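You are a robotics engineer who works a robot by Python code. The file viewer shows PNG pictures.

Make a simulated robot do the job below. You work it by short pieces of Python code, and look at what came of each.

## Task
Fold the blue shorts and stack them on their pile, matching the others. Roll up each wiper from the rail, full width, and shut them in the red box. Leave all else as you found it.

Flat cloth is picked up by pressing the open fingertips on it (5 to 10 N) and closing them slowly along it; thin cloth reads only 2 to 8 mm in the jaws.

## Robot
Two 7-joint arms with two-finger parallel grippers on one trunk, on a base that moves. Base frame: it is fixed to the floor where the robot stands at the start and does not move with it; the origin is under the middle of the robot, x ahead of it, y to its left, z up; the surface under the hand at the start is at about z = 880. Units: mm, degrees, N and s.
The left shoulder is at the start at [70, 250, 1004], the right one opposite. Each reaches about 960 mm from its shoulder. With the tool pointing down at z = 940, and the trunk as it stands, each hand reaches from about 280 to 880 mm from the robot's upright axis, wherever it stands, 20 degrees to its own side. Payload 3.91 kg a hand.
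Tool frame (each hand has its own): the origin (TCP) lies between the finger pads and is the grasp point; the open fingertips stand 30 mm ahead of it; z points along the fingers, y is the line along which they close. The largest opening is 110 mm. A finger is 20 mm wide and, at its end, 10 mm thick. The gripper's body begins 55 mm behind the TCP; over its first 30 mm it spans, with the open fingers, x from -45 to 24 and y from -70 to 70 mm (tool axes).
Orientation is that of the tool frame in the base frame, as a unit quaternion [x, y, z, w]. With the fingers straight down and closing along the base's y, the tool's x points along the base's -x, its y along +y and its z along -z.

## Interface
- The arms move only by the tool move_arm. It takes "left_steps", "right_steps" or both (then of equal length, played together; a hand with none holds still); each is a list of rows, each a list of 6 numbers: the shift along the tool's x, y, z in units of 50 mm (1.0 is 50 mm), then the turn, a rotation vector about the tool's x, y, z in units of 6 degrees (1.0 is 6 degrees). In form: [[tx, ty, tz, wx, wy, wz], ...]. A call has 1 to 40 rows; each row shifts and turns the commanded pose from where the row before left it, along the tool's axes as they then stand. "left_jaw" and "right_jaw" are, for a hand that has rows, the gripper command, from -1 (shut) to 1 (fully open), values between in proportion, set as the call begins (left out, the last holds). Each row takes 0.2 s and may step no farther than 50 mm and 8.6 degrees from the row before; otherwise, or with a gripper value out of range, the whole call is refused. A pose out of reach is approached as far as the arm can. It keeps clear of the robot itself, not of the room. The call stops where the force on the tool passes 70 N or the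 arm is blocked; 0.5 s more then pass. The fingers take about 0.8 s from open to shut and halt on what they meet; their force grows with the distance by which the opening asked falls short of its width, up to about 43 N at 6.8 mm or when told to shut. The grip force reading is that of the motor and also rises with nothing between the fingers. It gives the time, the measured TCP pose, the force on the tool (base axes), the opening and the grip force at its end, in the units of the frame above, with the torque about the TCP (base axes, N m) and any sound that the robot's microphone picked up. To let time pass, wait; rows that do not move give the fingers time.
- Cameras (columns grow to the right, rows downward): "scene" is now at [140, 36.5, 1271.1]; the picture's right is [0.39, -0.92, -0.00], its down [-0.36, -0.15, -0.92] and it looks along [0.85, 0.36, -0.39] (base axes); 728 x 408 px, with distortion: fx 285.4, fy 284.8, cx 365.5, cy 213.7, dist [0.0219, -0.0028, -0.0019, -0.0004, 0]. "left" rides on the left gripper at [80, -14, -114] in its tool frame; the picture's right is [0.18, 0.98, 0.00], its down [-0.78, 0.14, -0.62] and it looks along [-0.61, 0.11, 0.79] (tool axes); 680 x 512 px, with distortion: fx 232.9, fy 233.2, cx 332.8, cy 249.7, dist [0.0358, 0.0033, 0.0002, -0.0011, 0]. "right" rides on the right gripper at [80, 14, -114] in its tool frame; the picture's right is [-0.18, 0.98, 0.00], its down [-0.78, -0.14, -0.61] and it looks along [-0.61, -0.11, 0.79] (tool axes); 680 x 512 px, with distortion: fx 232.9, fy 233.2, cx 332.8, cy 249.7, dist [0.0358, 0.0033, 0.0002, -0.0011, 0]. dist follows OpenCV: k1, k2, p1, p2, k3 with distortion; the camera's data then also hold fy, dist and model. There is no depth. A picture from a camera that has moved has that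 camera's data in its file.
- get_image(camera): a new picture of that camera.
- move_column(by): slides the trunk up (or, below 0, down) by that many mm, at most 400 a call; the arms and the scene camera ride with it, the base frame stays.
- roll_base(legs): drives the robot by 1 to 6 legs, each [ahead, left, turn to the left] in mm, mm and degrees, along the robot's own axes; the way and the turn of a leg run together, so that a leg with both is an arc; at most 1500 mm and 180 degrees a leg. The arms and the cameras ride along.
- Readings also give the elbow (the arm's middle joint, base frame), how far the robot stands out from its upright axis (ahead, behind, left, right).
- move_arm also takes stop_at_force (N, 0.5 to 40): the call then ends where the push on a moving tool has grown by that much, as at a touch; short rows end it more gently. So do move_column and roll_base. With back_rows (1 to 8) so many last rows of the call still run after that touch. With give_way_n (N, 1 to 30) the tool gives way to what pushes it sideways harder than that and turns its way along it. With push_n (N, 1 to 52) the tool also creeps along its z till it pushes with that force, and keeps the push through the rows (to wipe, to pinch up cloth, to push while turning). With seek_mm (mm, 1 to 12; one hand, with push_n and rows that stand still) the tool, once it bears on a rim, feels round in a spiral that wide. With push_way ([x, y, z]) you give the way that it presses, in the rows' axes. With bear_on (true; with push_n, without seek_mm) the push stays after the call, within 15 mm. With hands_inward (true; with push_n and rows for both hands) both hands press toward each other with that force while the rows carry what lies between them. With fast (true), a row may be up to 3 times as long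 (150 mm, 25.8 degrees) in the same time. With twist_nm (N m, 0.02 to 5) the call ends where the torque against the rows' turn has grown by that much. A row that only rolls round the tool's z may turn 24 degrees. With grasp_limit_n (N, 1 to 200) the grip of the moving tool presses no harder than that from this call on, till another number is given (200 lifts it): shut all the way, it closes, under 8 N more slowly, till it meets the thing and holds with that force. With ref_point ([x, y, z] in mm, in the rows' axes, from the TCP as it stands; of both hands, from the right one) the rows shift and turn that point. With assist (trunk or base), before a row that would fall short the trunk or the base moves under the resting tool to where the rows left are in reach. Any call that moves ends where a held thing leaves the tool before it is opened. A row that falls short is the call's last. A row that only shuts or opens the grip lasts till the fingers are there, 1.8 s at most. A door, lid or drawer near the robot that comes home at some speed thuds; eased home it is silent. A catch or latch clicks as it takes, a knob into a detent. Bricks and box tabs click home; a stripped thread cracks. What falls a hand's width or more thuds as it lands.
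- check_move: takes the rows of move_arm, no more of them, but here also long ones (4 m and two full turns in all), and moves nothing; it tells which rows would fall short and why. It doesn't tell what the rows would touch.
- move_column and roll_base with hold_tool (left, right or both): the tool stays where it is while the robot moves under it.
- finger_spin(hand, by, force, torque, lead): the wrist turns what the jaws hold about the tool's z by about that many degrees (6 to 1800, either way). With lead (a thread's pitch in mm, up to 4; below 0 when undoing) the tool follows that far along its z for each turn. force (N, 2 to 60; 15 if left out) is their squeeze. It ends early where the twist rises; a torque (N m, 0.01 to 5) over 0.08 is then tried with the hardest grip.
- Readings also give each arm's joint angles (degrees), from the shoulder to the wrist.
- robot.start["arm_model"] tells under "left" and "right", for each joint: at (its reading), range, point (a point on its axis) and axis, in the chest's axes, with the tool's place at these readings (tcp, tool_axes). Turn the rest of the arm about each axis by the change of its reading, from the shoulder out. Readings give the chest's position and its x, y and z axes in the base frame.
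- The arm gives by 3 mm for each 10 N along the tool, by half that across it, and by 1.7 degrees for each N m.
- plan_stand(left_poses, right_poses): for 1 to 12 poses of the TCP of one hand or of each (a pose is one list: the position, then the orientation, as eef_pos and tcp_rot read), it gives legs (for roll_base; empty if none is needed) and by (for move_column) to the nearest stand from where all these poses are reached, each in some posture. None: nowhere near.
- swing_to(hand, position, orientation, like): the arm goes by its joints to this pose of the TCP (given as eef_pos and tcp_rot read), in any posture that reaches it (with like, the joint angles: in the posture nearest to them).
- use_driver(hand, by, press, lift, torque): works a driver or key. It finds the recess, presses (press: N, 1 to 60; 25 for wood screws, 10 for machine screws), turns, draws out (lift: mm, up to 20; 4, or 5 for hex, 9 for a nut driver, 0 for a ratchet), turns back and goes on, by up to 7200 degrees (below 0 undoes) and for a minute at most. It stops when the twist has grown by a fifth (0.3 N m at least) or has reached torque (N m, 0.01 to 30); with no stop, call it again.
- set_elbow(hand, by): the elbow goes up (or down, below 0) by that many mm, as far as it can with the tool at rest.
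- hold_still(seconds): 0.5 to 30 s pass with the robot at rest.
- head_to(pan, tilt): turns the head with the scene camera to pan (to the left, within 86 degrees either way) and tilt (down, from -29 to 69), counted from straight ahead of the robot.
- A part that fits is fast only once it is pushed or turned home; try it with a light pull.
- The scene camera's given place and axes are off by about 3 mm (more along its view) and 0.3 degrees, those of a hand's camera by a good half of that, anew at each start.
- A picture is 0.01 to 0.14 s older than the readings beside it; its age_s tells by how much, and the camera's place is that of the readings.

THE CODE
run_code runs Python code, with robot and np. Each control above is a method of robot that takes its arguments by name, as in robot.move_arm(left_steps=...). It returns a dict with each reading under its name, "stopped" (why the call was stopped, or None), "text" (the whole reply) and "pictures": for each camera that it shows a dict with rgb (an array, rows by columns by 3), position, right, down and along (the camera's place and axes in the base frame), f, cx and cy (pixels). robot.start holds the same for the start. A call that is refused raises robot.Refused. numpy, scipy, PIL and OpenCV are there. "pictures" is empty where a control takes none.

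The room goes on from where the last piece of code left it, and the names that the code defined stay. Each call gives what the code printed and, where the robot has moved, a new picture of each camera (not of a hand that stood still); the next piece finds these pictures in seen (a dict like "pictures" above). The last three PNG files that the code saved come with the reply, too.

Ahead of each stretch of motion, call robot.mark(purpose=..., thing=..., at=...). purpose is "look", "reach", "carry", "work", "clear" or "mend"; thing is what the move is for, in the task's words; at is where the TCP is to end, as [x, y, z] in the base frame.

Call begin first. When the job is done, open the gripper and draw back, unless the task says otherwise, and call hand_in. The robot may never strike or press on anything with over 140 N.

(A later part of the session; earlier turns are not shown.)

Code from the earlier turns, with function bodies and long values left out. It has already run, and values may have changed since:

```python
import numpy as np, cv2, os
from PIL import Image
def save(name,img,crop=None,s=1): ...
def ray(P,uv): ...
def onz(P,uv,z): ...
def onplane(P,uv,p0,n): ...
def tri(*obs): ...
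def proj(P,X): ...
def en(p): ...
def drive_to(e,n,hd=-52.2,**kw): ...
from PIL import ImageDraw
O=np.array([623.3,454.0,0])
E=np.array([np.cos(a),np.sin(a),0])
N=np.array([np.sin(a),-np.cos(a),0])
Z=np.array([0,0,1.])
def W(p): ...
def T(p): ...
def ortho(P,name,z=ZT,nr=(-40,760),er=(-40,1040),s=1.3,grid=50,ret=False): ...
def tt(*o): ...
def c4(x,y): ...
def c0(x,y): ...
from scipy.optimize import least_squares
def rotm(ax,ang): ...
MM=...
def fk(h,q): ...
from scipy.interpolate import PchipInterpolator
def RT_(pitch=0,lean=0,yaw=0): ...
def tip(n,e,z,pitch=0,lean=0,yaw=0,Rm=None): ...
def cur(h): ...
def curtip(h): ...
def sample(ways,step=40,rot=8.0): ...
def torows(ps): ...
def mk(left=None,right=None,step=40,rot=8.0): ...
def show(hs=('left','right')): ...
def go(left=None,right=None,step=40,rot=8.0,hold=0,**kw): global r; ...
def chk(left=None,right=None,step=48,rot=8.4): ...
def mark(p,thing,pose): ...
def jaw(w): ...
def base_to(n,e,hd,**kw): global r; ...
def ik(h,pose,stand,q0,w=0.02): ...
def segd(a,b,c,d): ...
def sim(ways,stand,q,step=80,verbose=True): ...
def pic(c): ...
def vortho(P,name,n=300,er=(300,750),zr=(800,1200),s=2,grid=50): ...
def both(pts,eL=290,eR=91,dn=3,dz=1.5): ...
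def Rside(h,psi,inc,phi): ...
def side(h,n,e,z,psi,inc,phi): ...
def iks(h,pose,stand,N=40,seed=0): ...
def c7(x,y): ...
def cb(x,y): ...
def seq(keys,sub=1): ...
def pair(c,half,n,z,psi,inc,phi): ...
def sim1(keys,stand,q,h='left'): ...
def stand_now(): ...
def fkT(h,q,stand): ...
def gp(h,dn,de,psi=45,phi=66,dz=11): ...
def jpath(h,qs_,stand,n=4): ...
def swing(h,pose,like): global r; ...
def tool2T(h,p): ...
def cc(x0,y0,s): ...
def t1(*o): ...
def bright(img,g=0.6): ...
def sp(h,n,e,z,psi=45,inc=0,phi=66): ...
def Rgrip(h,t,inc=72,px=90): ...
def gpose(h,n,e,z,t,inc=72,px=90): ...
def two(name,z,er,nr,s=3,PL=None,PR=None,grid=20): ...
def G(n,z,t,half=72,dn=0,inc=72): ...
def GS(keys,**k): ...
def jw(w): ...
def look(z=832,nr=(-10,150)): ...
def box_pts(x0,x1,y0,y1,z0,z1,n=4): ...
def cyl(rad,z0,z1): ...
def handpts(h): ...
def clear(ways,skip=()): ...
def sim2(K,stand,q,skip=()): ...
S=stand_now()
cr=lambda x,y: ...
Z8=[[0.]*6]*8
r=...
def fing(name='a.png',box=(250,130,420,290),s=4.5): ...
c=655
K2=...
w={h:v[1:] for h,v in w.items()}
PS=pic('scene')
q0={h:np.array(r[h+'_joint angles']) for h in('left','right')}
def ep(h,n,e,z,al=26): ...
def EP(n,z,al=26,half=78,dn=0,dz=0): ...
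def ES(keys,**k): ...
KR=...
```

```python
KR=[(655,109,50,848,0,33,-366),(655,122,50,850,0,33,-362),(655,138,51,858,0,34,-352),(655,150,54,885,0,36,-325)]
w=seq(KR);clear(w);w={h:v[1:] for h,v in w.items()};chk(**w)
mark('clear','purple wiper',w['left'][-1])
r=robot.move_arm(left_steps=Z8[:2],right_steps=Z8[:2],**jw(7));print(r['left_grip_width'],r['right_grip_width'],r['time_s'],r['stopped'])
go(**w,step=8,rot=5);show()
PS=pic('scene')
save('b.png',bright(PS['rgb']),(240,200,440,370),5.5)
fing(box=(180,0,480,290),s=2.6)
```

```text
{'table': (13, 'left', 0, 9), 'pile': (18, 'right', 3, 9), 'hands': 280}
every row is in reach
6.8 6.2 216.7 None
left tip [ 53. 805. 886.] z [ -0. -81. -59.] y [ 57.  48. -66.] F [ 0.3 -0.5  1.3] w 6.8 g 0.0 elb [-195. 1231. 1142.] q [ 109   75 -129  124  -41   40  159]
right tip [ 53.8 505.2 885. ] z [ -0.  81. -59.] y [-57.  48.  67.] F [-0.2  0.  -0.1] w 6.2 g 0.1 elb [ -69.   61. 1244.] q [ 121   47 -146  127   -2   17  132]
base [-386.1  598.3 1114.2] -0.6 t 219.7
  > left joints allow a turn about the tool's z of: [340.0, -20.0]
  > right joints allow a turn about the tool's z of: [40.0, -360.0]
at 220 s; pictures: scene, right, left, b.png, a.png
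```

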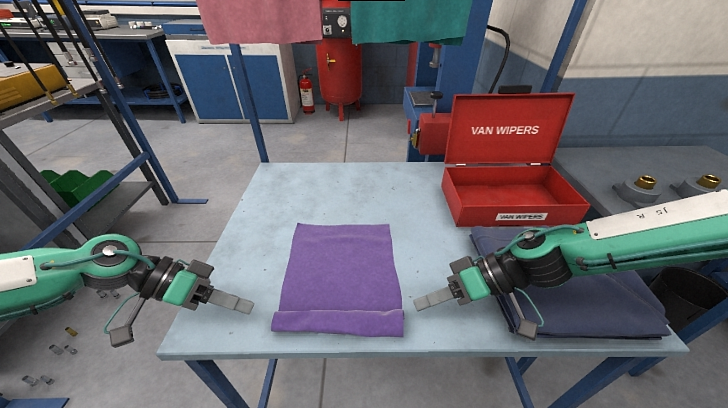

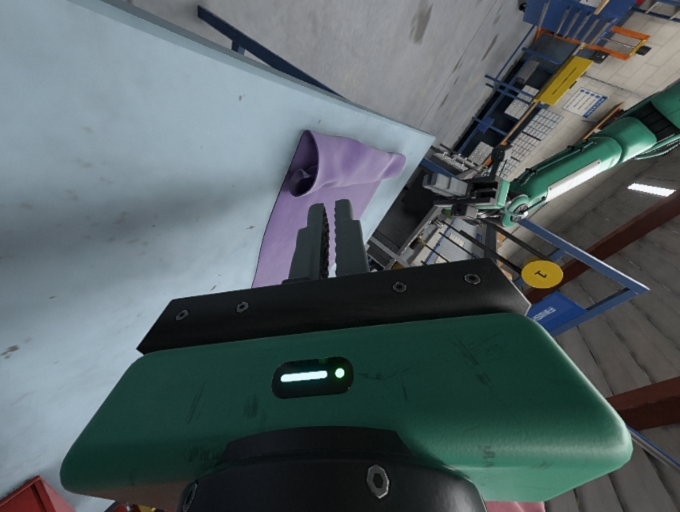

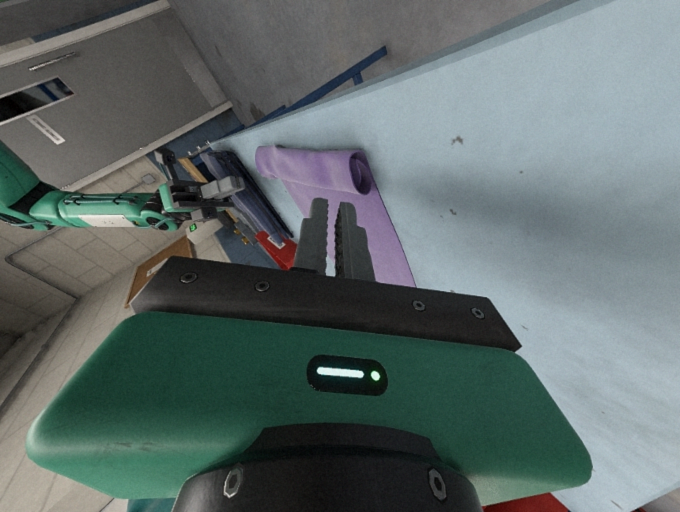

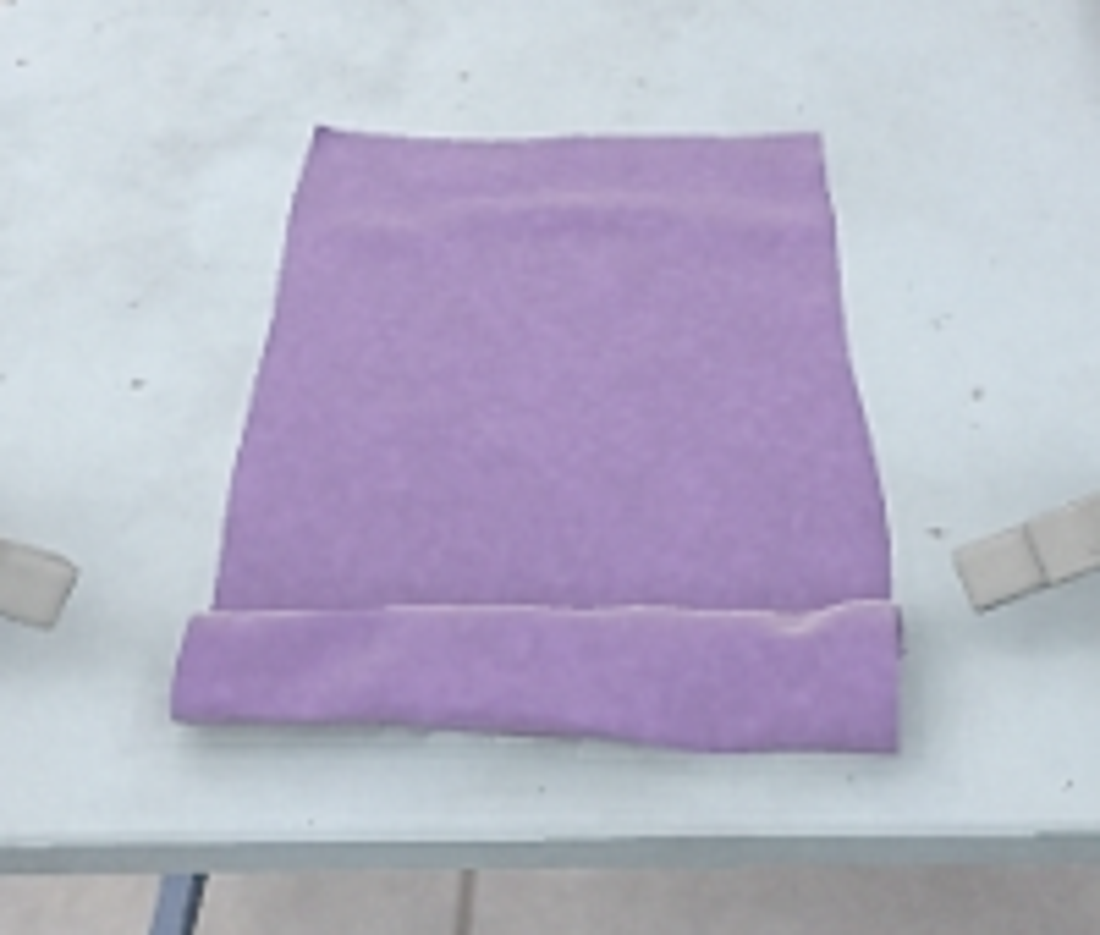

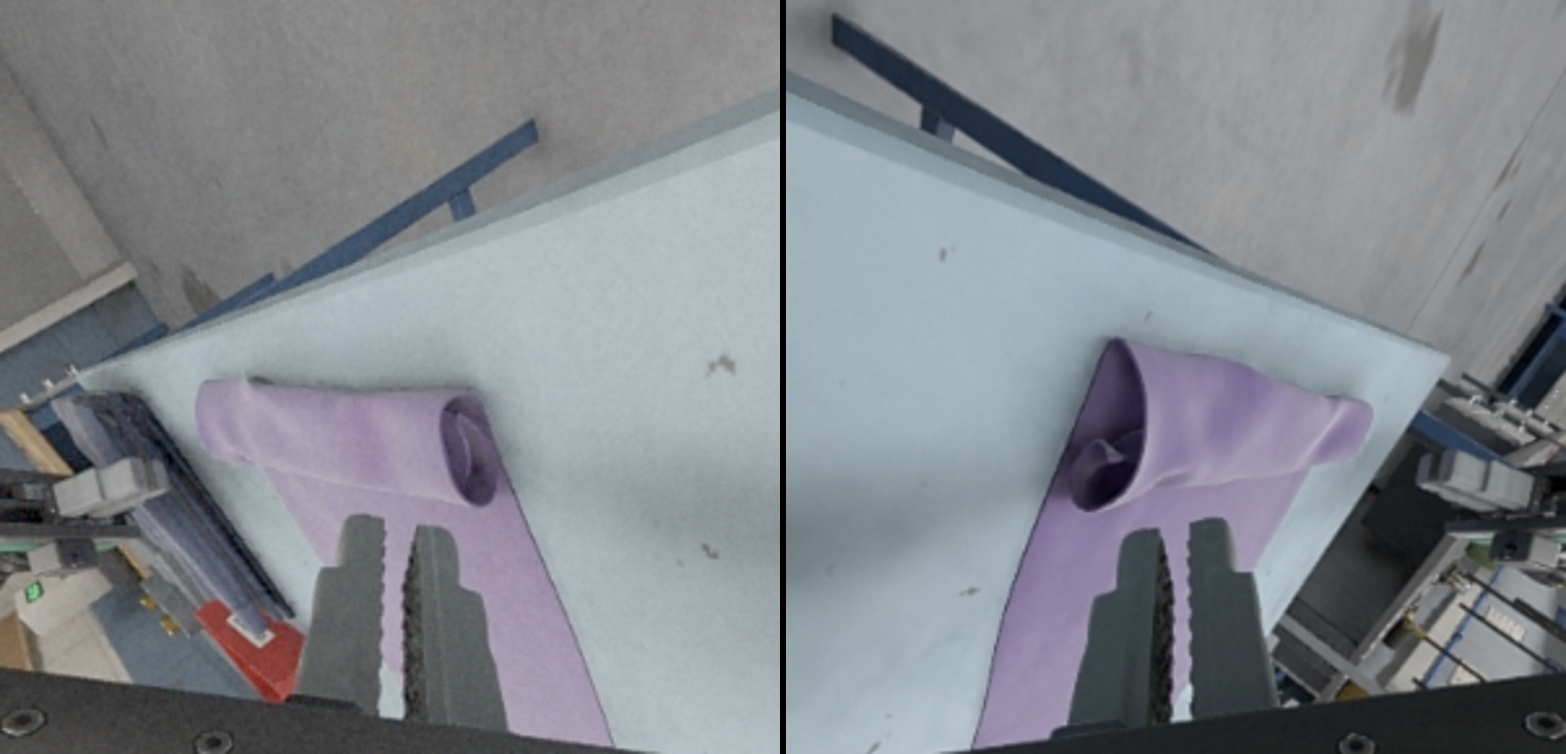

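```python
def eortho(P,e,nr,zr=(800,880),s=8,grid=10,g=.6):
    h=int((zr[1]-zr[0])*s);w=int((nr[1]-nr[0])*s)
    zz=zr[1]-(np.arange(h)+.5)/s; nn=nr[0]+(np.arange(w)+.5)/s
    NN,ZZ=np.meshgrid(nn,zz);X=O+NN[...,None]*N+e*E+ZZ[...,None]*Z
    uv=proj(P,X.reshape(-1,3)).astype(np.float32)
    img=cv2.remap(P['rgb'],uv[:,0].reshape(h,w),uv[:,1].reshape(h,w),cv2.INTER_CUBIC)
    im=Image.fromarray((255*(img/255.)**g).astype(np.uint8));d=ImageDraw.Draw(im,'RGBA')
    for z in range(int(np.ceil(zr[0]/grid))*grid,int(zr[1]),grid):
        yy=(zr[1]-z)*s;d.line([(0,yy),(w,yy)],fill=(255,255,0,50));d.text((2,yy-11),str(z),fill=(255,255,0,255))
    for n in range(int(np.ceil(nr[0]/grid))*grid,int(nr[1]),grid):
        xx=(n-nr[0])*s;d.line([(xx,0),(xx,h)],fill=(255,255,0,50));d.text((xx+2,2),str(n),fill=(255,255,0,255))
    return im
def hcat(name,*ims):
    im=Image.new('RGB',(sum(i.width+6 for i in ims),max(i.height for i in ims)));x=0
    for i in ims: im.paste(i,(x,0));x+=i.width+6
    im.save(name)
PL=pic('left');PR=pic('right')
hcat('a.png',eortho(PL,779,(5,100)),eortho(PR,524,(5,100)))
ortho(PS,'o.png',z=818,nr=(-10,420),er=(480,840),s=2.6,grid=50)
print(T(PL['position']),T(PR['position']))
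```

```text
[-19.7 941.1 943.5] [-19.5 369.2 942.1]
at 220 s; pictures: a.png, o.png
```

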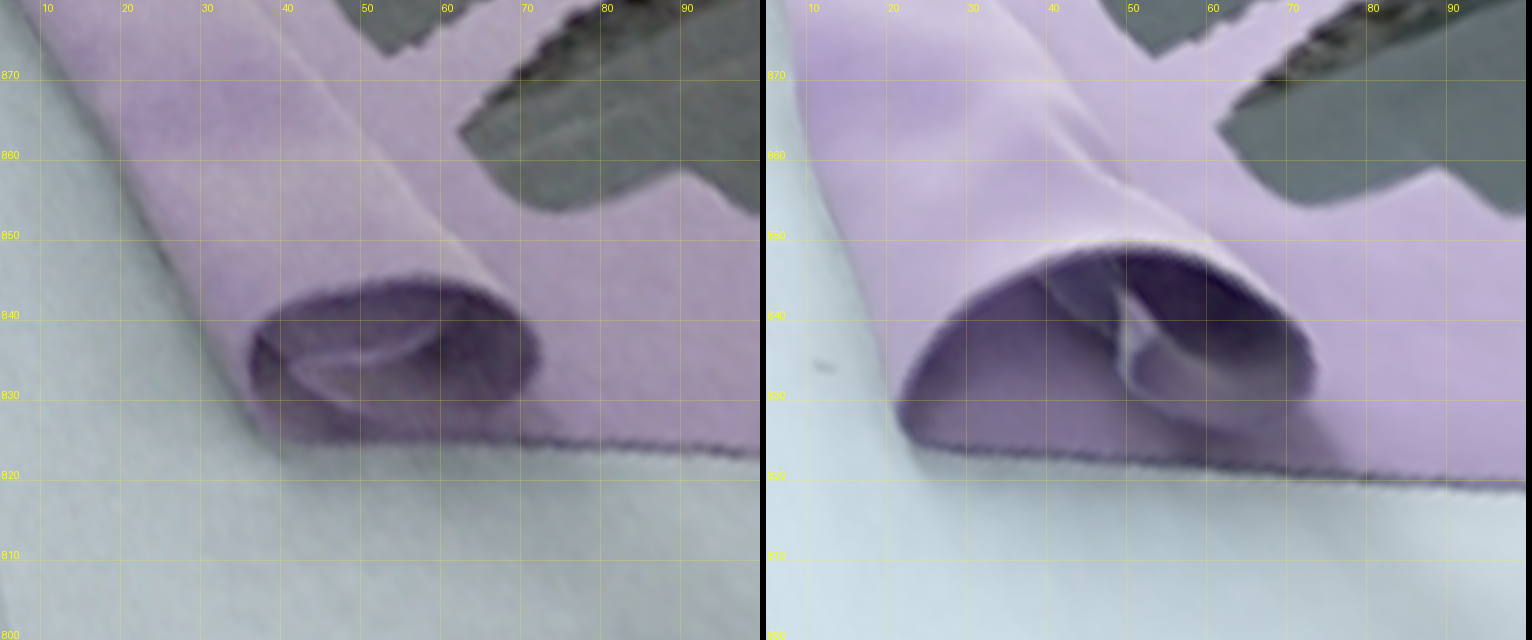

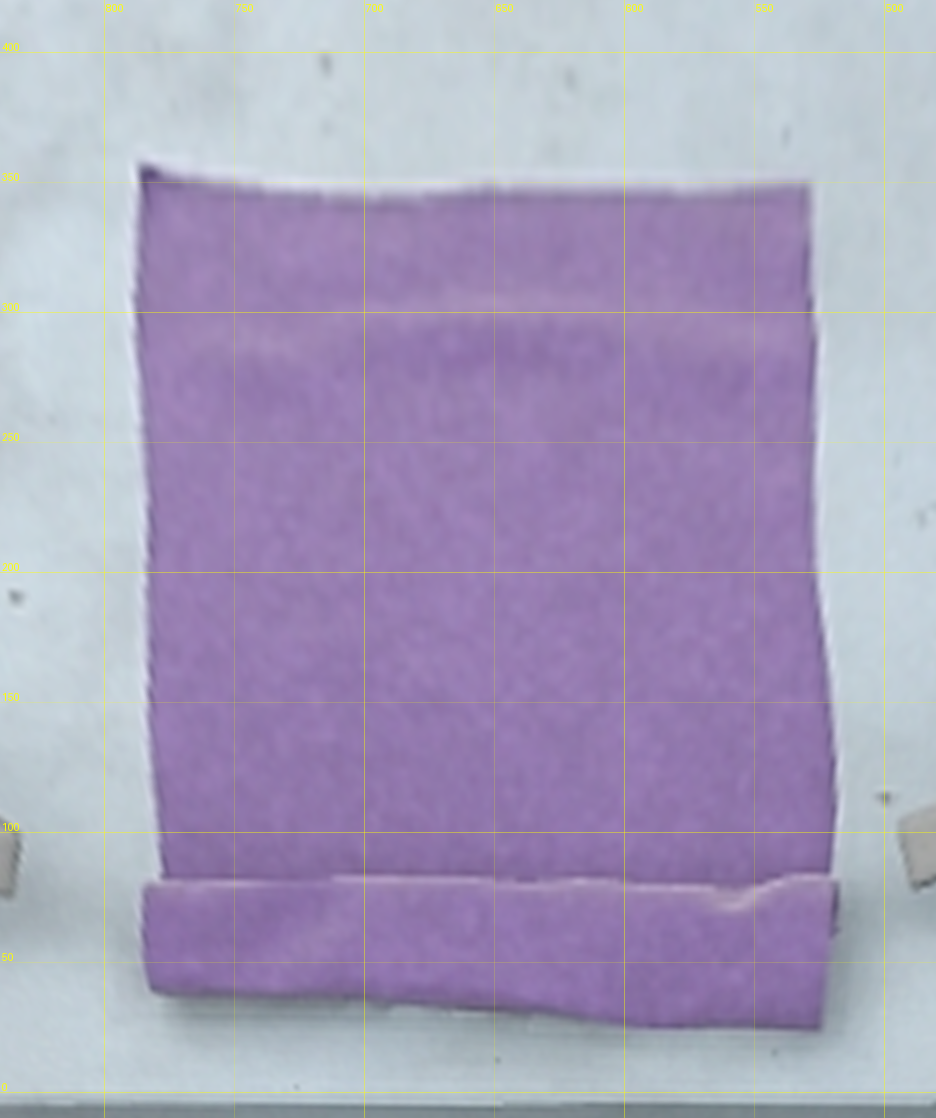

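```python
mark('reach','purple wiper',sp('left',-35,860,886,0,36,-325))
base_to(-478,653,0);show()
S=stand_now();print(S)
```

```text
leg [-92.2  54.2   0.6]
left tip [-42.9 865.9 886.3] z [  1. -81. -59.] y [ 57.  49. -66.] F [-0.  -0.2  1.5] w 6.8 g 0.0 elb [-295. 1288. 1141.] q [ 110   75 -129  124  -42   40  159]
right tip [-38.6 565.8 885.7] z [ -1.  81. -59.] y [-57.  48.  67.] F [-0.4  0.5  0. ] w 6.2 g 0.0 elb [-155.  119. 1244.] q [ 121   47 -146  127   -2   16  132]
base [-475.6  655.7 1114.3] 0.4 t 221.2
(np.float64(-473.6782409941991), np.float64(655.4674469480858), np.float64(0.4040294473180239), np.float64(1114.3))
at 221 s; pictures: scene, right, left
```

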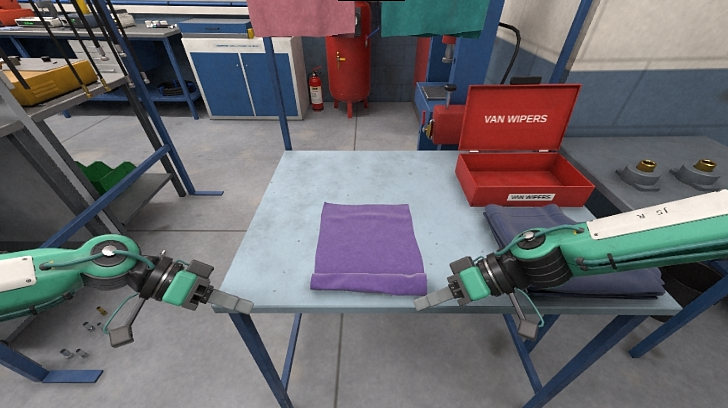

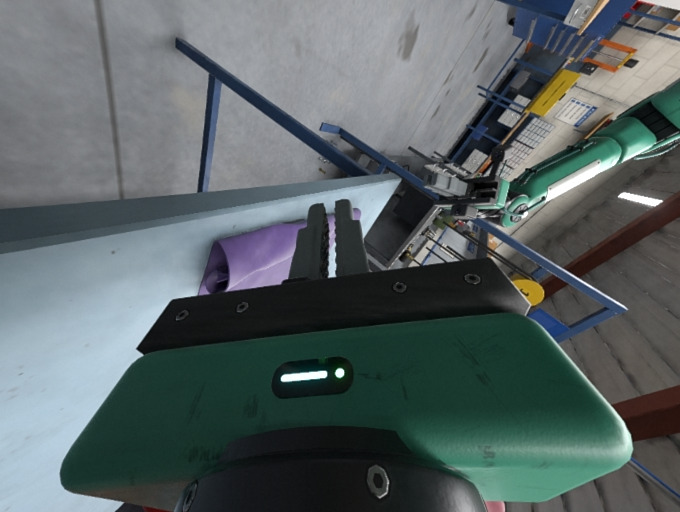

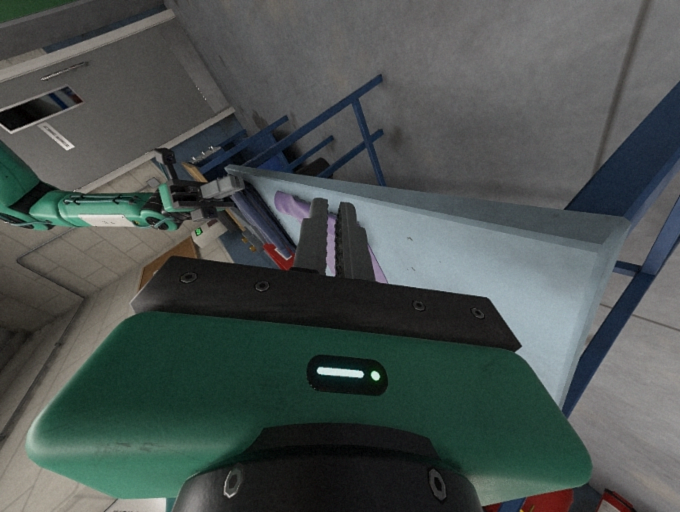

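```python
c=652
def jpath(h,goal,qg,tips,nk=12,stand=None,ease=None):
    """wrist joints and j3 go evenly from now to qg, the fingertip along tips (mid waypoints)"""
    stand=stand or stand_now();qa=np.array(r[h+'_joint angles'],float)
    qb,er,_=ik(h,goal,stand,np.array(qg,float));assert er<2,er
    pts=np.array([curtip(h)]+list(tips)+[goal[0]+30*goal[1][:,2]],float);Pp=PchipInterpolator(np.linspace(0,1,len(pts)),pts)
    out=[];Q=[]
    for t in np.linspace(0,1,nk+1)[1:]:
        qi=qa+(qb-qa)*t
        def f(x):
            q=qi.copy();q[:4]=x;p,Rm,_=fkT(h,q,stand);return np.r_[p+30*Rm[:,2]-Pp(t),.3*(x-qi[:4])]
        rg=MM[h]['rng'][:4];x=least_squares(f,np.clip(qi[:4],rg[:,0]+2.1,rg[:,1]-2.1),bounds=(rg[:,0]+2,rg[:,1]-2)).x;qi[:4]=x
        p,Rm,_=fkT(h,qi,stand);out.append((Pp(t)-30*Rm[:,2],Rm));Q.append(qi.round().astype(int))
    out[-1]=goal
    return out,Q
g=EP(15,872,half=80)
wl,QL=jpath('left',g['left'],[92,22,-122,132,12,-100,-55],[(-20,830,905),(0,775,905)])
wr,QR=jpath('right',g['right'],[92,22,-122,132,12,-100,-55],[(-20,520,905),(0,540,905)])
for a,b in zip(QL,QR): print(a,b)
w=dict(left=[cur('left')]+wl,right=[cur('right')]+wr);clear(w)
q0={h:np.array(r[h+'_joint angles']) for h in('left','right')};sim(w,S,q0)
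chk(left=wl,right=wr)
```

```text
[ 108   78 -130  127  -37   28  141] [ 118   57 -145  132    0    6  117]
[ 106   80 -131  131  -32   16  123] [ 119   62 -145  136    1   -4  101]
[ 104   80 -131  135  -27    4  105] [ 119   63 -145  140    2  -14   85]
[ 102   78 -132  138  -23   -8   87] [ 120   60 -145  142    4  -24   70]
[ 102   73 -132  141  -18  -20   69] [ 118   55 -143  142    5  -34   54]
[ 101   67 -131  142  -13  -32   51] [ 115   50 -139  142    6  -44   38]
[ 100   59 -130  142   -9  -44   33] [ 111   46 -136  142    8  -54   22]
[  99   51 -128  142   -4  -56   15] [ 108   41 -133  142    9  -64    7]
[  98   44 -126  142    1  -68   -3] [ 105   37 -130  142   10  -74   -9]
[  97   37 -125  142    5  -80  -20] [ 101   33 -127  142   11  -84  -25]
[  96   30 -123  141   10  -91  -38] [  98   29 -125  142   13  -94  -40]
[  93   21 -122  137   15 -103  -56] [  93   23 -122  138   14 -104  -56]
{'hands': 16}
err 16.3 clear 10 ('left', array([ 109,    9, -136,  137,   24,  -96,  -36]), array([ -29.,  958., 1231.])) ('right', array([ 121,   -5, -147,  138,   30,  -87,  -17]), array([ -57.,  453., 1307.]))
left hand would fall short: row 14, 15, 16, 17, 18, 20 (row 14: joint 4 at its end (1 is at the shoulder); short by 4.0 mm and 4.0 degrees; another posture of the arm reaches the last pose; with assist the robot looks for a place from which the rows are in reach)
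right hand would fall short: row 11, 15, 17 (row 11: joint 3, 4 at its end (1 is at the shoulder); short by 2.0 mm and 4.0 degrees; another posture of the arm reaches the last pose; with assist the robot looks for a place from which the rows are in reach)
at 221 s; pictures: scene
```

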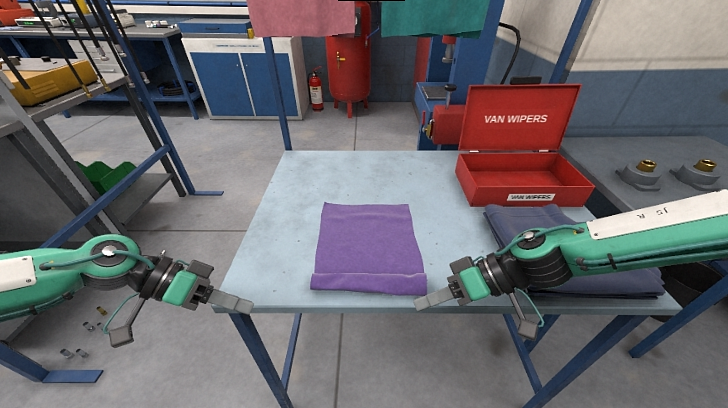

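```python
g=EP(35,866,half=80)
wl,QL=jpath('left',g['left'],[88,24,-118,132,10,-100,-58],[(50,790,905),(75,740,905)])
wr,QR=jpath('right',g['right'],[88,24,-118,132,10,-100,-58],[(50,540,905),(75,560,905)])
for a,b in zip(QL,QR): print(a,b)
w=dict(left=[cur('left')]+wl,right=[cur('right')]+wr);clear(w)
sim(w,S,q0)
chk(left=wl,right=wr)
```

```text
[ 107   72 -129  124  -37   28  141] [ 120   52 -145  128    0    7  116]
[ 106   70 -128  125  -33   17  122] [ 121   52 -145  130    1   -3  100]
[ 104   66 -128  126  -28    5  104] [ 119   53 -143  131    2  -13   84]
[ 102   63 -128  128  -24   -7   86] [ 117   52 -140  133    3  -23   68]
[ 101   59 -127  130  -19  -19   67] [ 114   50 -137  134    4  -32   52]
[  99   55 -126  131  -15  -30   49] [ 112   47 -134  135    5  -42   36]
[  98   50 -125  133  -10  -42   31] [ 109   44 -131  135    6  -52   20]
[  97   46 -123  134   -6  -54   12] [ 105   41 -128  135    7  -62    4]
[  96   41 -122  135   -1  -66   -6] [ 102   37 -126  136    8  -71  -13]
[  94   36 -121  135    3  -77  -24] [  99   34 -123  136    9  -81  -29]
[  92   30 -120  135    8  -89  -43] [  94   30 -121  136   10  -91  -45]
[  90   24 -119  134   12 -101  -61] [  90   26 -119  135   12 -101  -61]
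{'table': (40, 'left', 14, 39), 'hands': 22}
err 0.0 clear 10 ('left', array([ 120,   -5, -147,  134,   29,  -84,  -19]), array([ -58.,  863., 1303.])) ('right', array([ 119,   -2, -147,  135,   28,  -86,  -21]), array([ -49.,  431., 1296.]))
every row is in reach
at 221 s; pictures: scene
```

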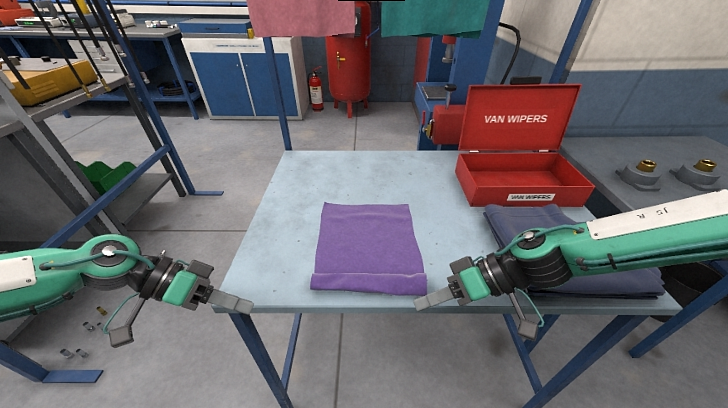

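```python
mark('reach','purple wiper',g['left'])
go(left=wl,right=wr,**jw(50));show()
fing(box=(150,60,520,330),s=2.1)
```

```text
left tip [ 40.1 730.7 874.4] z [ 90.   0. -44.] y [   0. -100.   -1.] F [-0.5  0.1 -0.8] w 49.7 g 0.0 elb [ -26.  973. 1218.] q [ 107   12 -135  135   22  -95  -40]
right tip [ 40.2 570.1 874.9] z [ 90.  -0. -44.] y [  -1. -100.   -0.] F [ 0.2 -0.2  0.3] w 49.7 g 0.1 elb [ -25.  322. 1211.] q [ 106   14 -134  136   21  -96  -41]
base [-475.5  655.6 1114.2] 0.4 t 227.5
  > left joints allow a turn about the tool's z of: [150.0, -330.0]
  > right joints allow a turn about the tool's z of: [330.0, -150.0]
at 227 s; pictures: scene, right, left, a.png
```

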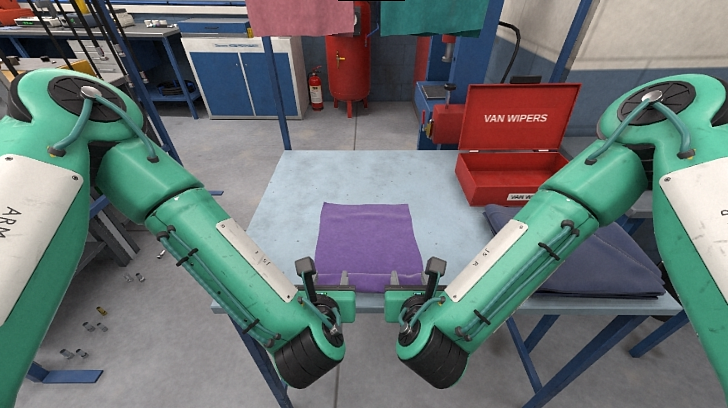

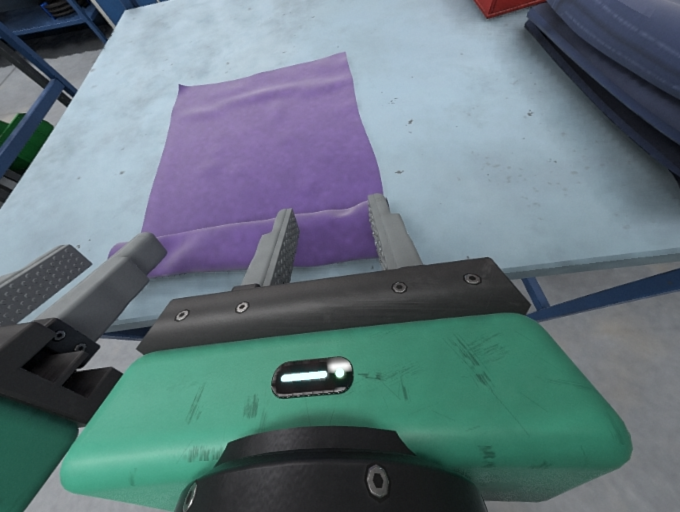

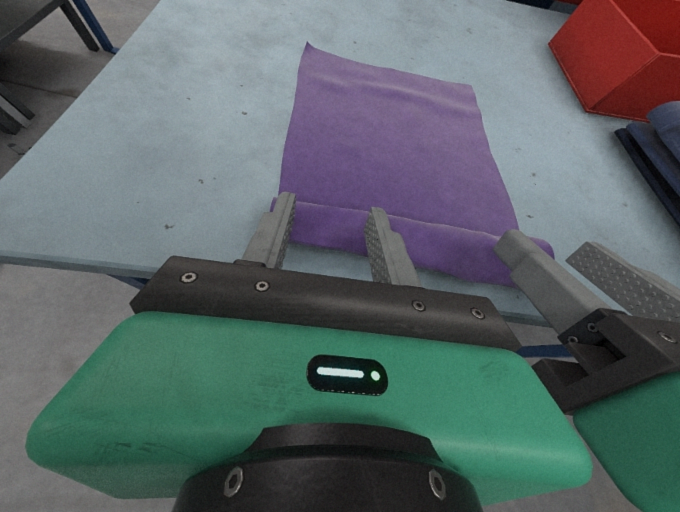

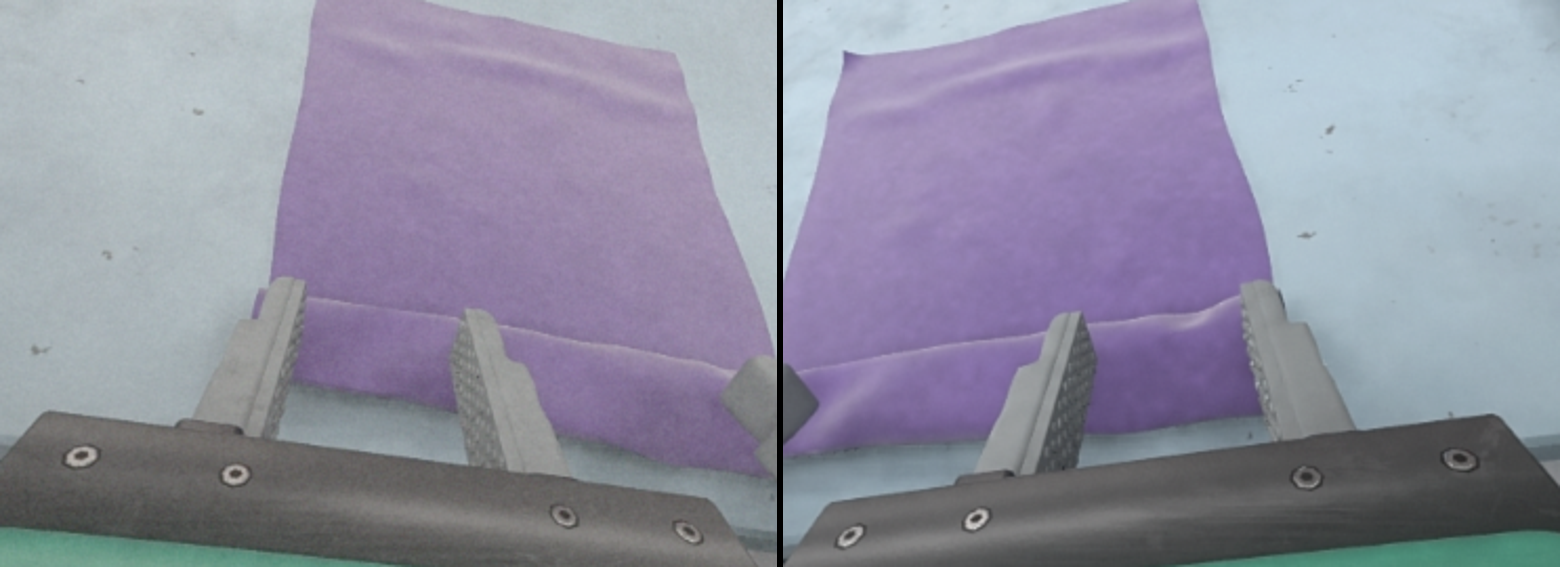

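```python
def stroke(keys,step=12,**k):
    w=ES(keys,half=80,**k);mark('work',THING,w['left'][-1]);go(**w,step=step)
THING='purple wiper'
stroke([(41,846),(50,838),(84,836),(130,827)],step=9);show()
def view(nr=(0,250),er=(490,820),z=830,s=2.3):
    a=ortho(pic('left'),None,z=z,er=er,nr=nr,s=s,grid=50,ret=True);b=ortho(pic('right'),None,z=z,er=er,nr=nr,s=s,grid=50,ret=True);hcat('t.png',a,b)
    fing(box=(150,60,520,330),s=2.1)
view();save('b.png',bright(pic('scene')['rgb']),(280,180,460,320),6)
```

```text
left tip [135.1 731.7 836.2] z [ 90.  -0. -44.] y [   0. -100.    1.] F [-0.3 -0.  -0.5] w 49.7 g 0.1 elb [ -31. 1040. 1139.] q [  96   22 -127  120   13  -84  -56]
right tip [134.7 573.1 835.7] z [ 90.   0. -44.] y [   0. -100.    0.] F [-0.  -0.2  0.3] w 49.7 g 0.0 elb [ -31.  262. 1132.] q [  95   24 -126  120   12  -84  -58]
base [-475.5  655.6 1113.5] 0.4 t 230.9
  > left joints allow a turn about the tool's z of: [140.0, -330.0]
  > right joints allow a turn about the tool's z of: [330.0, -140.0]
at 231 s; pictures: scene, right, left, t.png, a.png, b.png
```

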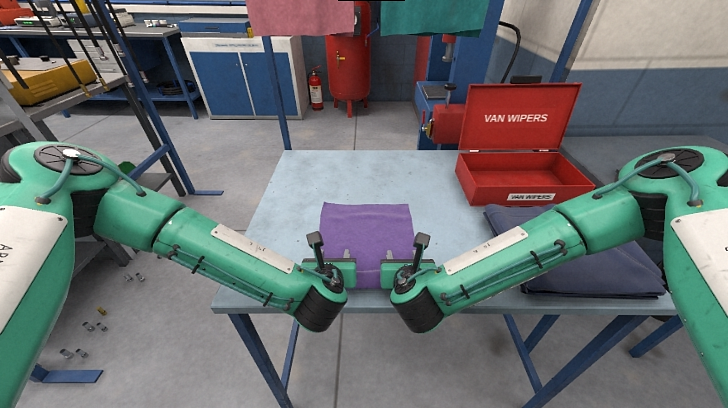

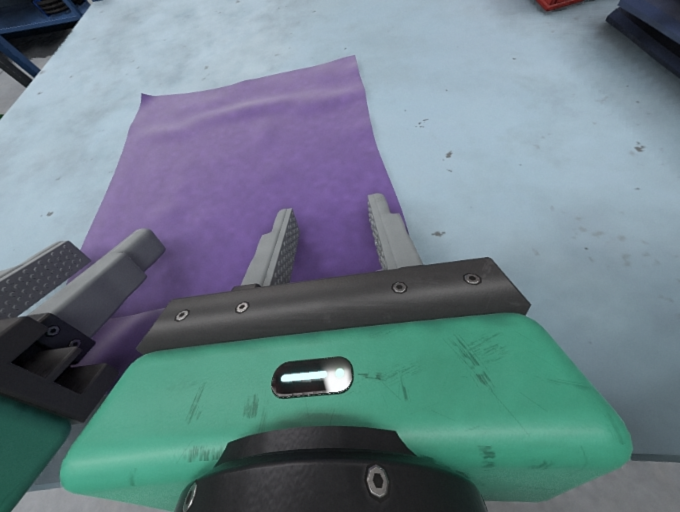

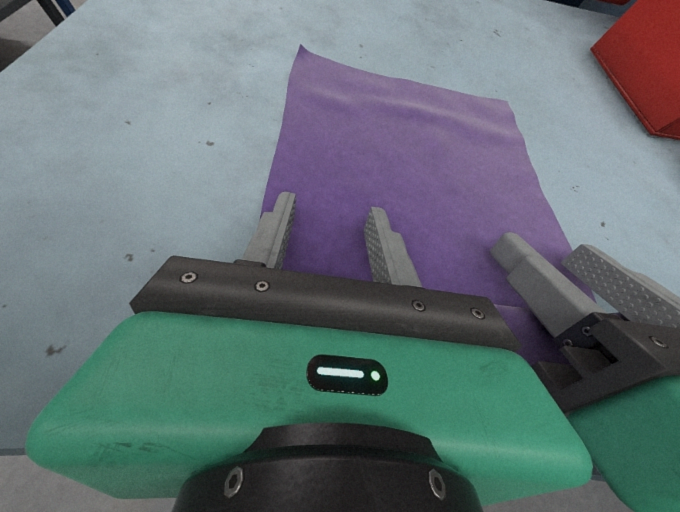

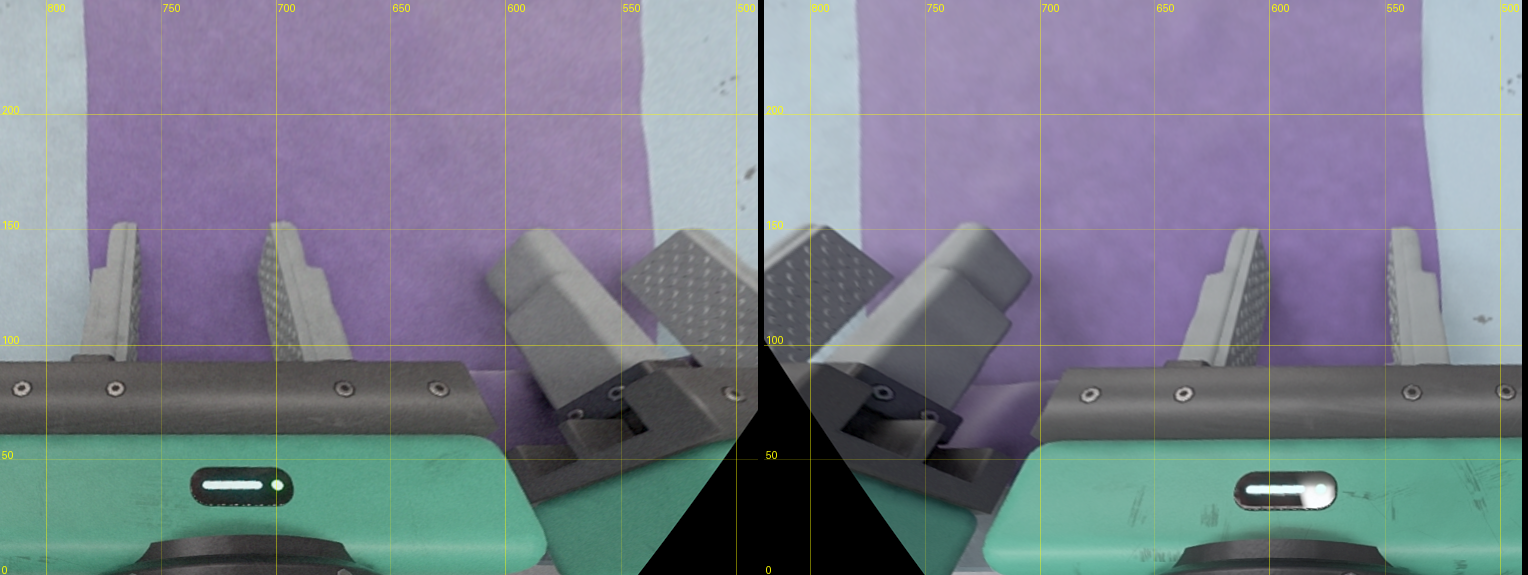

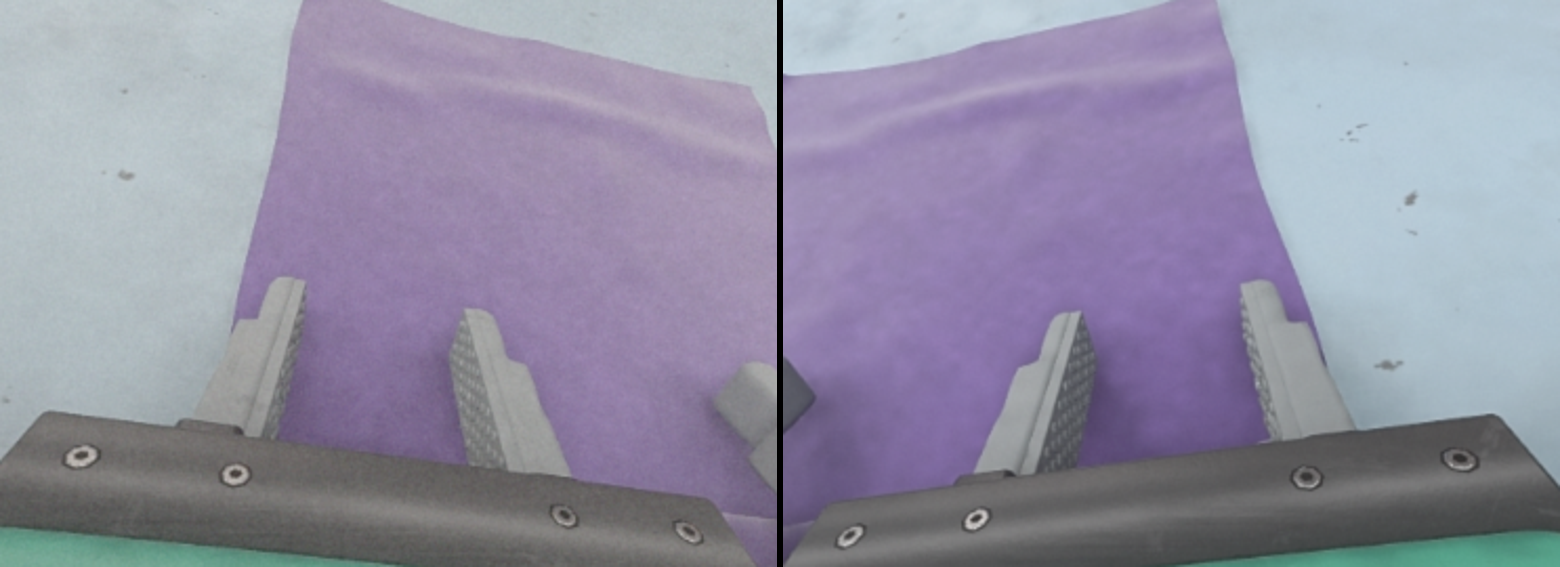

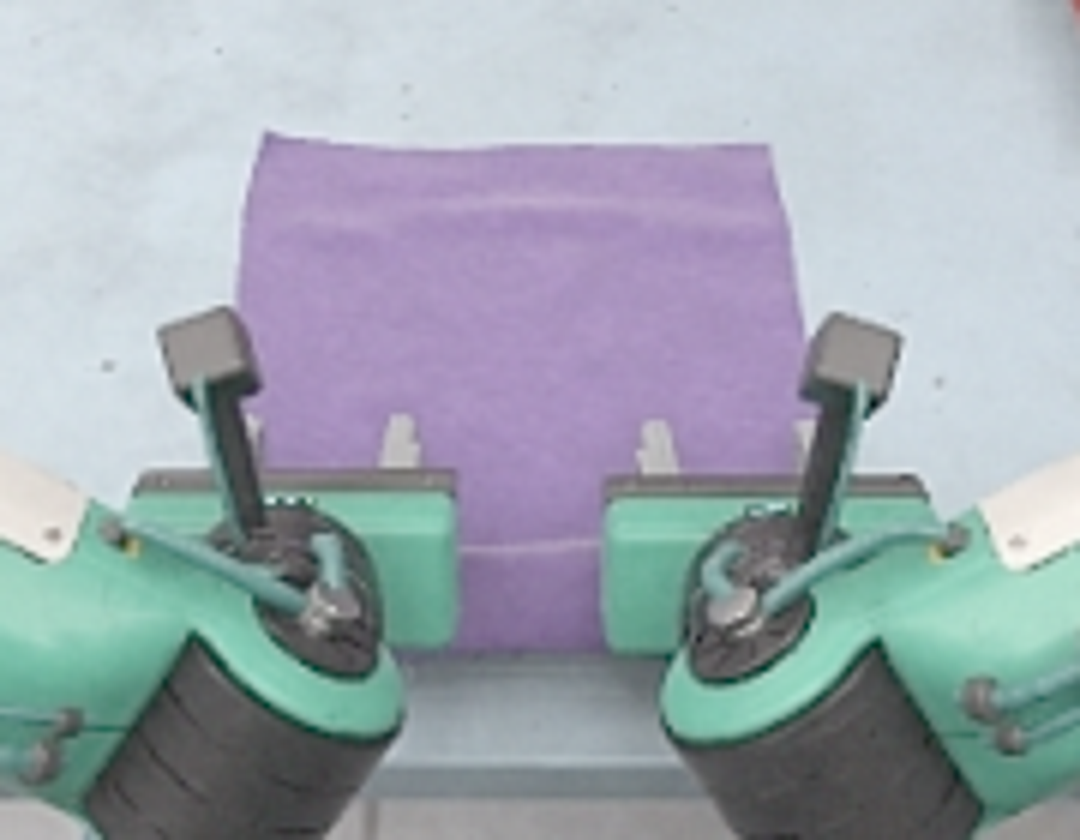

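```python
PL=pic('left');PR=pic('right');PS=pic('scene')
# stereo height of the sheet by matching orthos of both hand cameras
def hmatch(PA,PB,nr,er,zs):
    out=[]
    for z in zs:
        A=[]
        for P in(PA,PB):
            g=np.asarray(ortho(P,None,z=z,nr=nr,er=er,s=2,grid=0,ret=True)).astype(np.float32).mean(2);g=cv2.GaussianBlur(g,(0,0),2)-cv2.GaussianBlur(g,(0,0),9);A.append(g-g.mean())
        m=cv2.matchTemplate(A[0],A[1][10:-10],cv2.TM_CCOEFF_NORMED);out.append((z,round(float(m.max()),2),int(m.argmax())-10))
    return out
print(hmatch(PL,PR,(165,260),(590,720),range(808,828,1)))
a=Image.fromarray(bright(PL['rgb'],.55)).crop((470,200,680,420)).resize((735,770),Image.BICUBIC);b=Image.fromarray(bright(PR['rgb'],.65)).crop((0,200,210,420)).resize((735,770),Image.BICUBIC);hcat('a.png',a,b)
```

```text
[(808, 0.05, -1), (809, 0.04, -5), (810, 0.03, -6), (811, 0.03, 9), (812, 0.05, 10), (813, 0.08, 10), (814, 0.09, 10), (815, 0.08, 10), (816, 0.05, 10), (817, 0.02, 10), (818, -0.01, -10), (819, -0.01, -10), (820, 0.0, -10), (821, 0.07, 0), (822, 0.24, 0), (823, 0.44, 0), (824, 0.6, 0), (825, 0.64, 0), (826, 0.57, 1), (827, 0.4, 1)]
at 231 s; pictures: a.png
```

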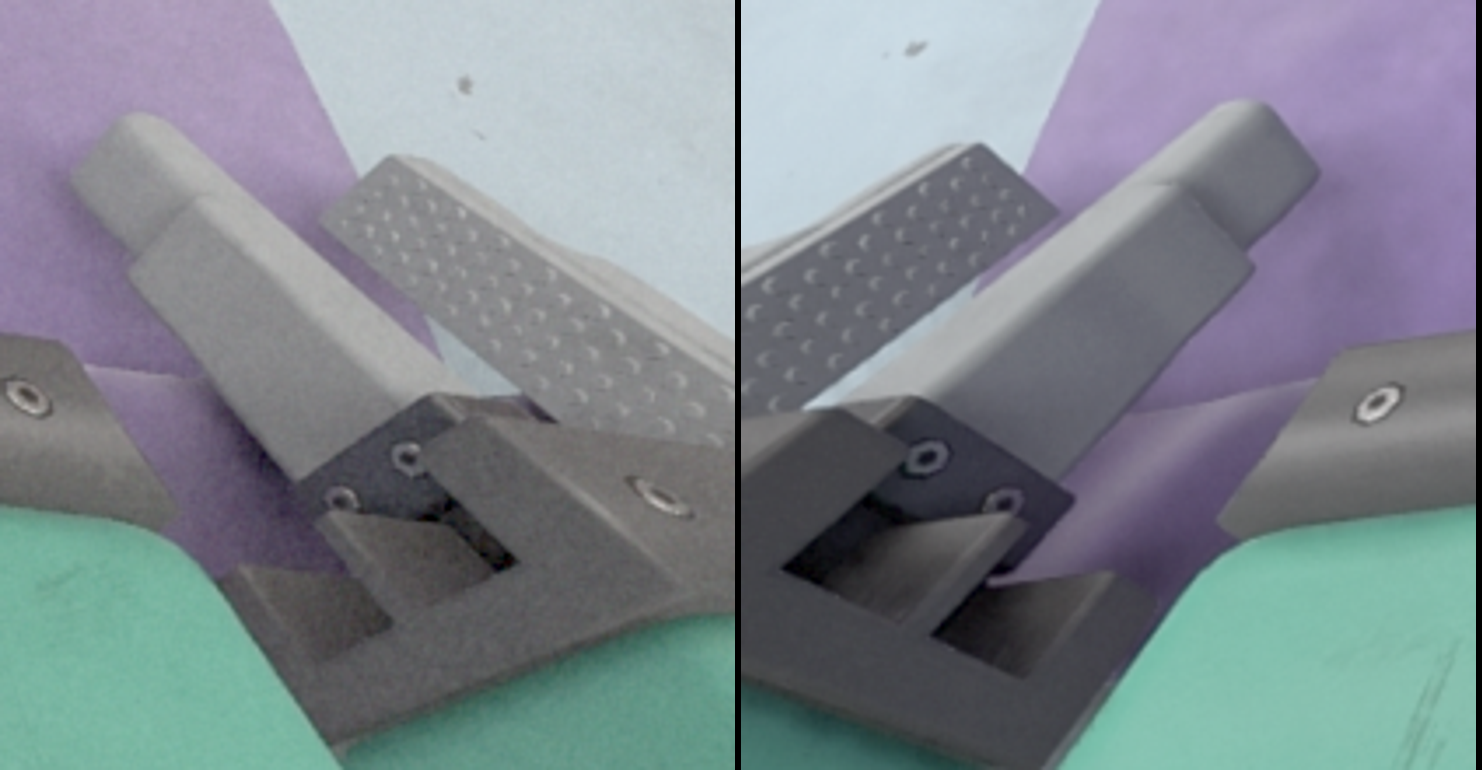

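```python
stroke([(126,850),(100,868),(45,860)],step=22);show()
view(nr=(-20,230));save('b.png',bright(pic('scene')['rgb']),(280,180,460,320),6)
```

```text
left tip [ 49.  732.2 868.7] z [ 90.   0. -43.] y [  -0. -100.   -0.] F [-0.2  0.1 -0.5] w 49.7 g 0.0 elb [ -27. 1030. 1147.] q [  97   20 -126  134   15  -98  -53]
right tip [ 49.1 571.5 868.6] z [ 90.   0. -44.] y [   0. -100.    0.] F [ 0.1 -0.3  0.4] w 49.7 g 0.0 elb [ -30.  266. 1139.] q [  96   23 -125  134   14  -98  -55]
base [-475.5  655.6 1113.4] 0.4 t 232.5
  > left joints allow a turn about the tool's z of: [150.0, -330.0]
  > right joints allow a turn about the tool's z of: [330.0, -150.0]
at 232 s; pictures: scene, right, left, t.png, a.png, b.png
```

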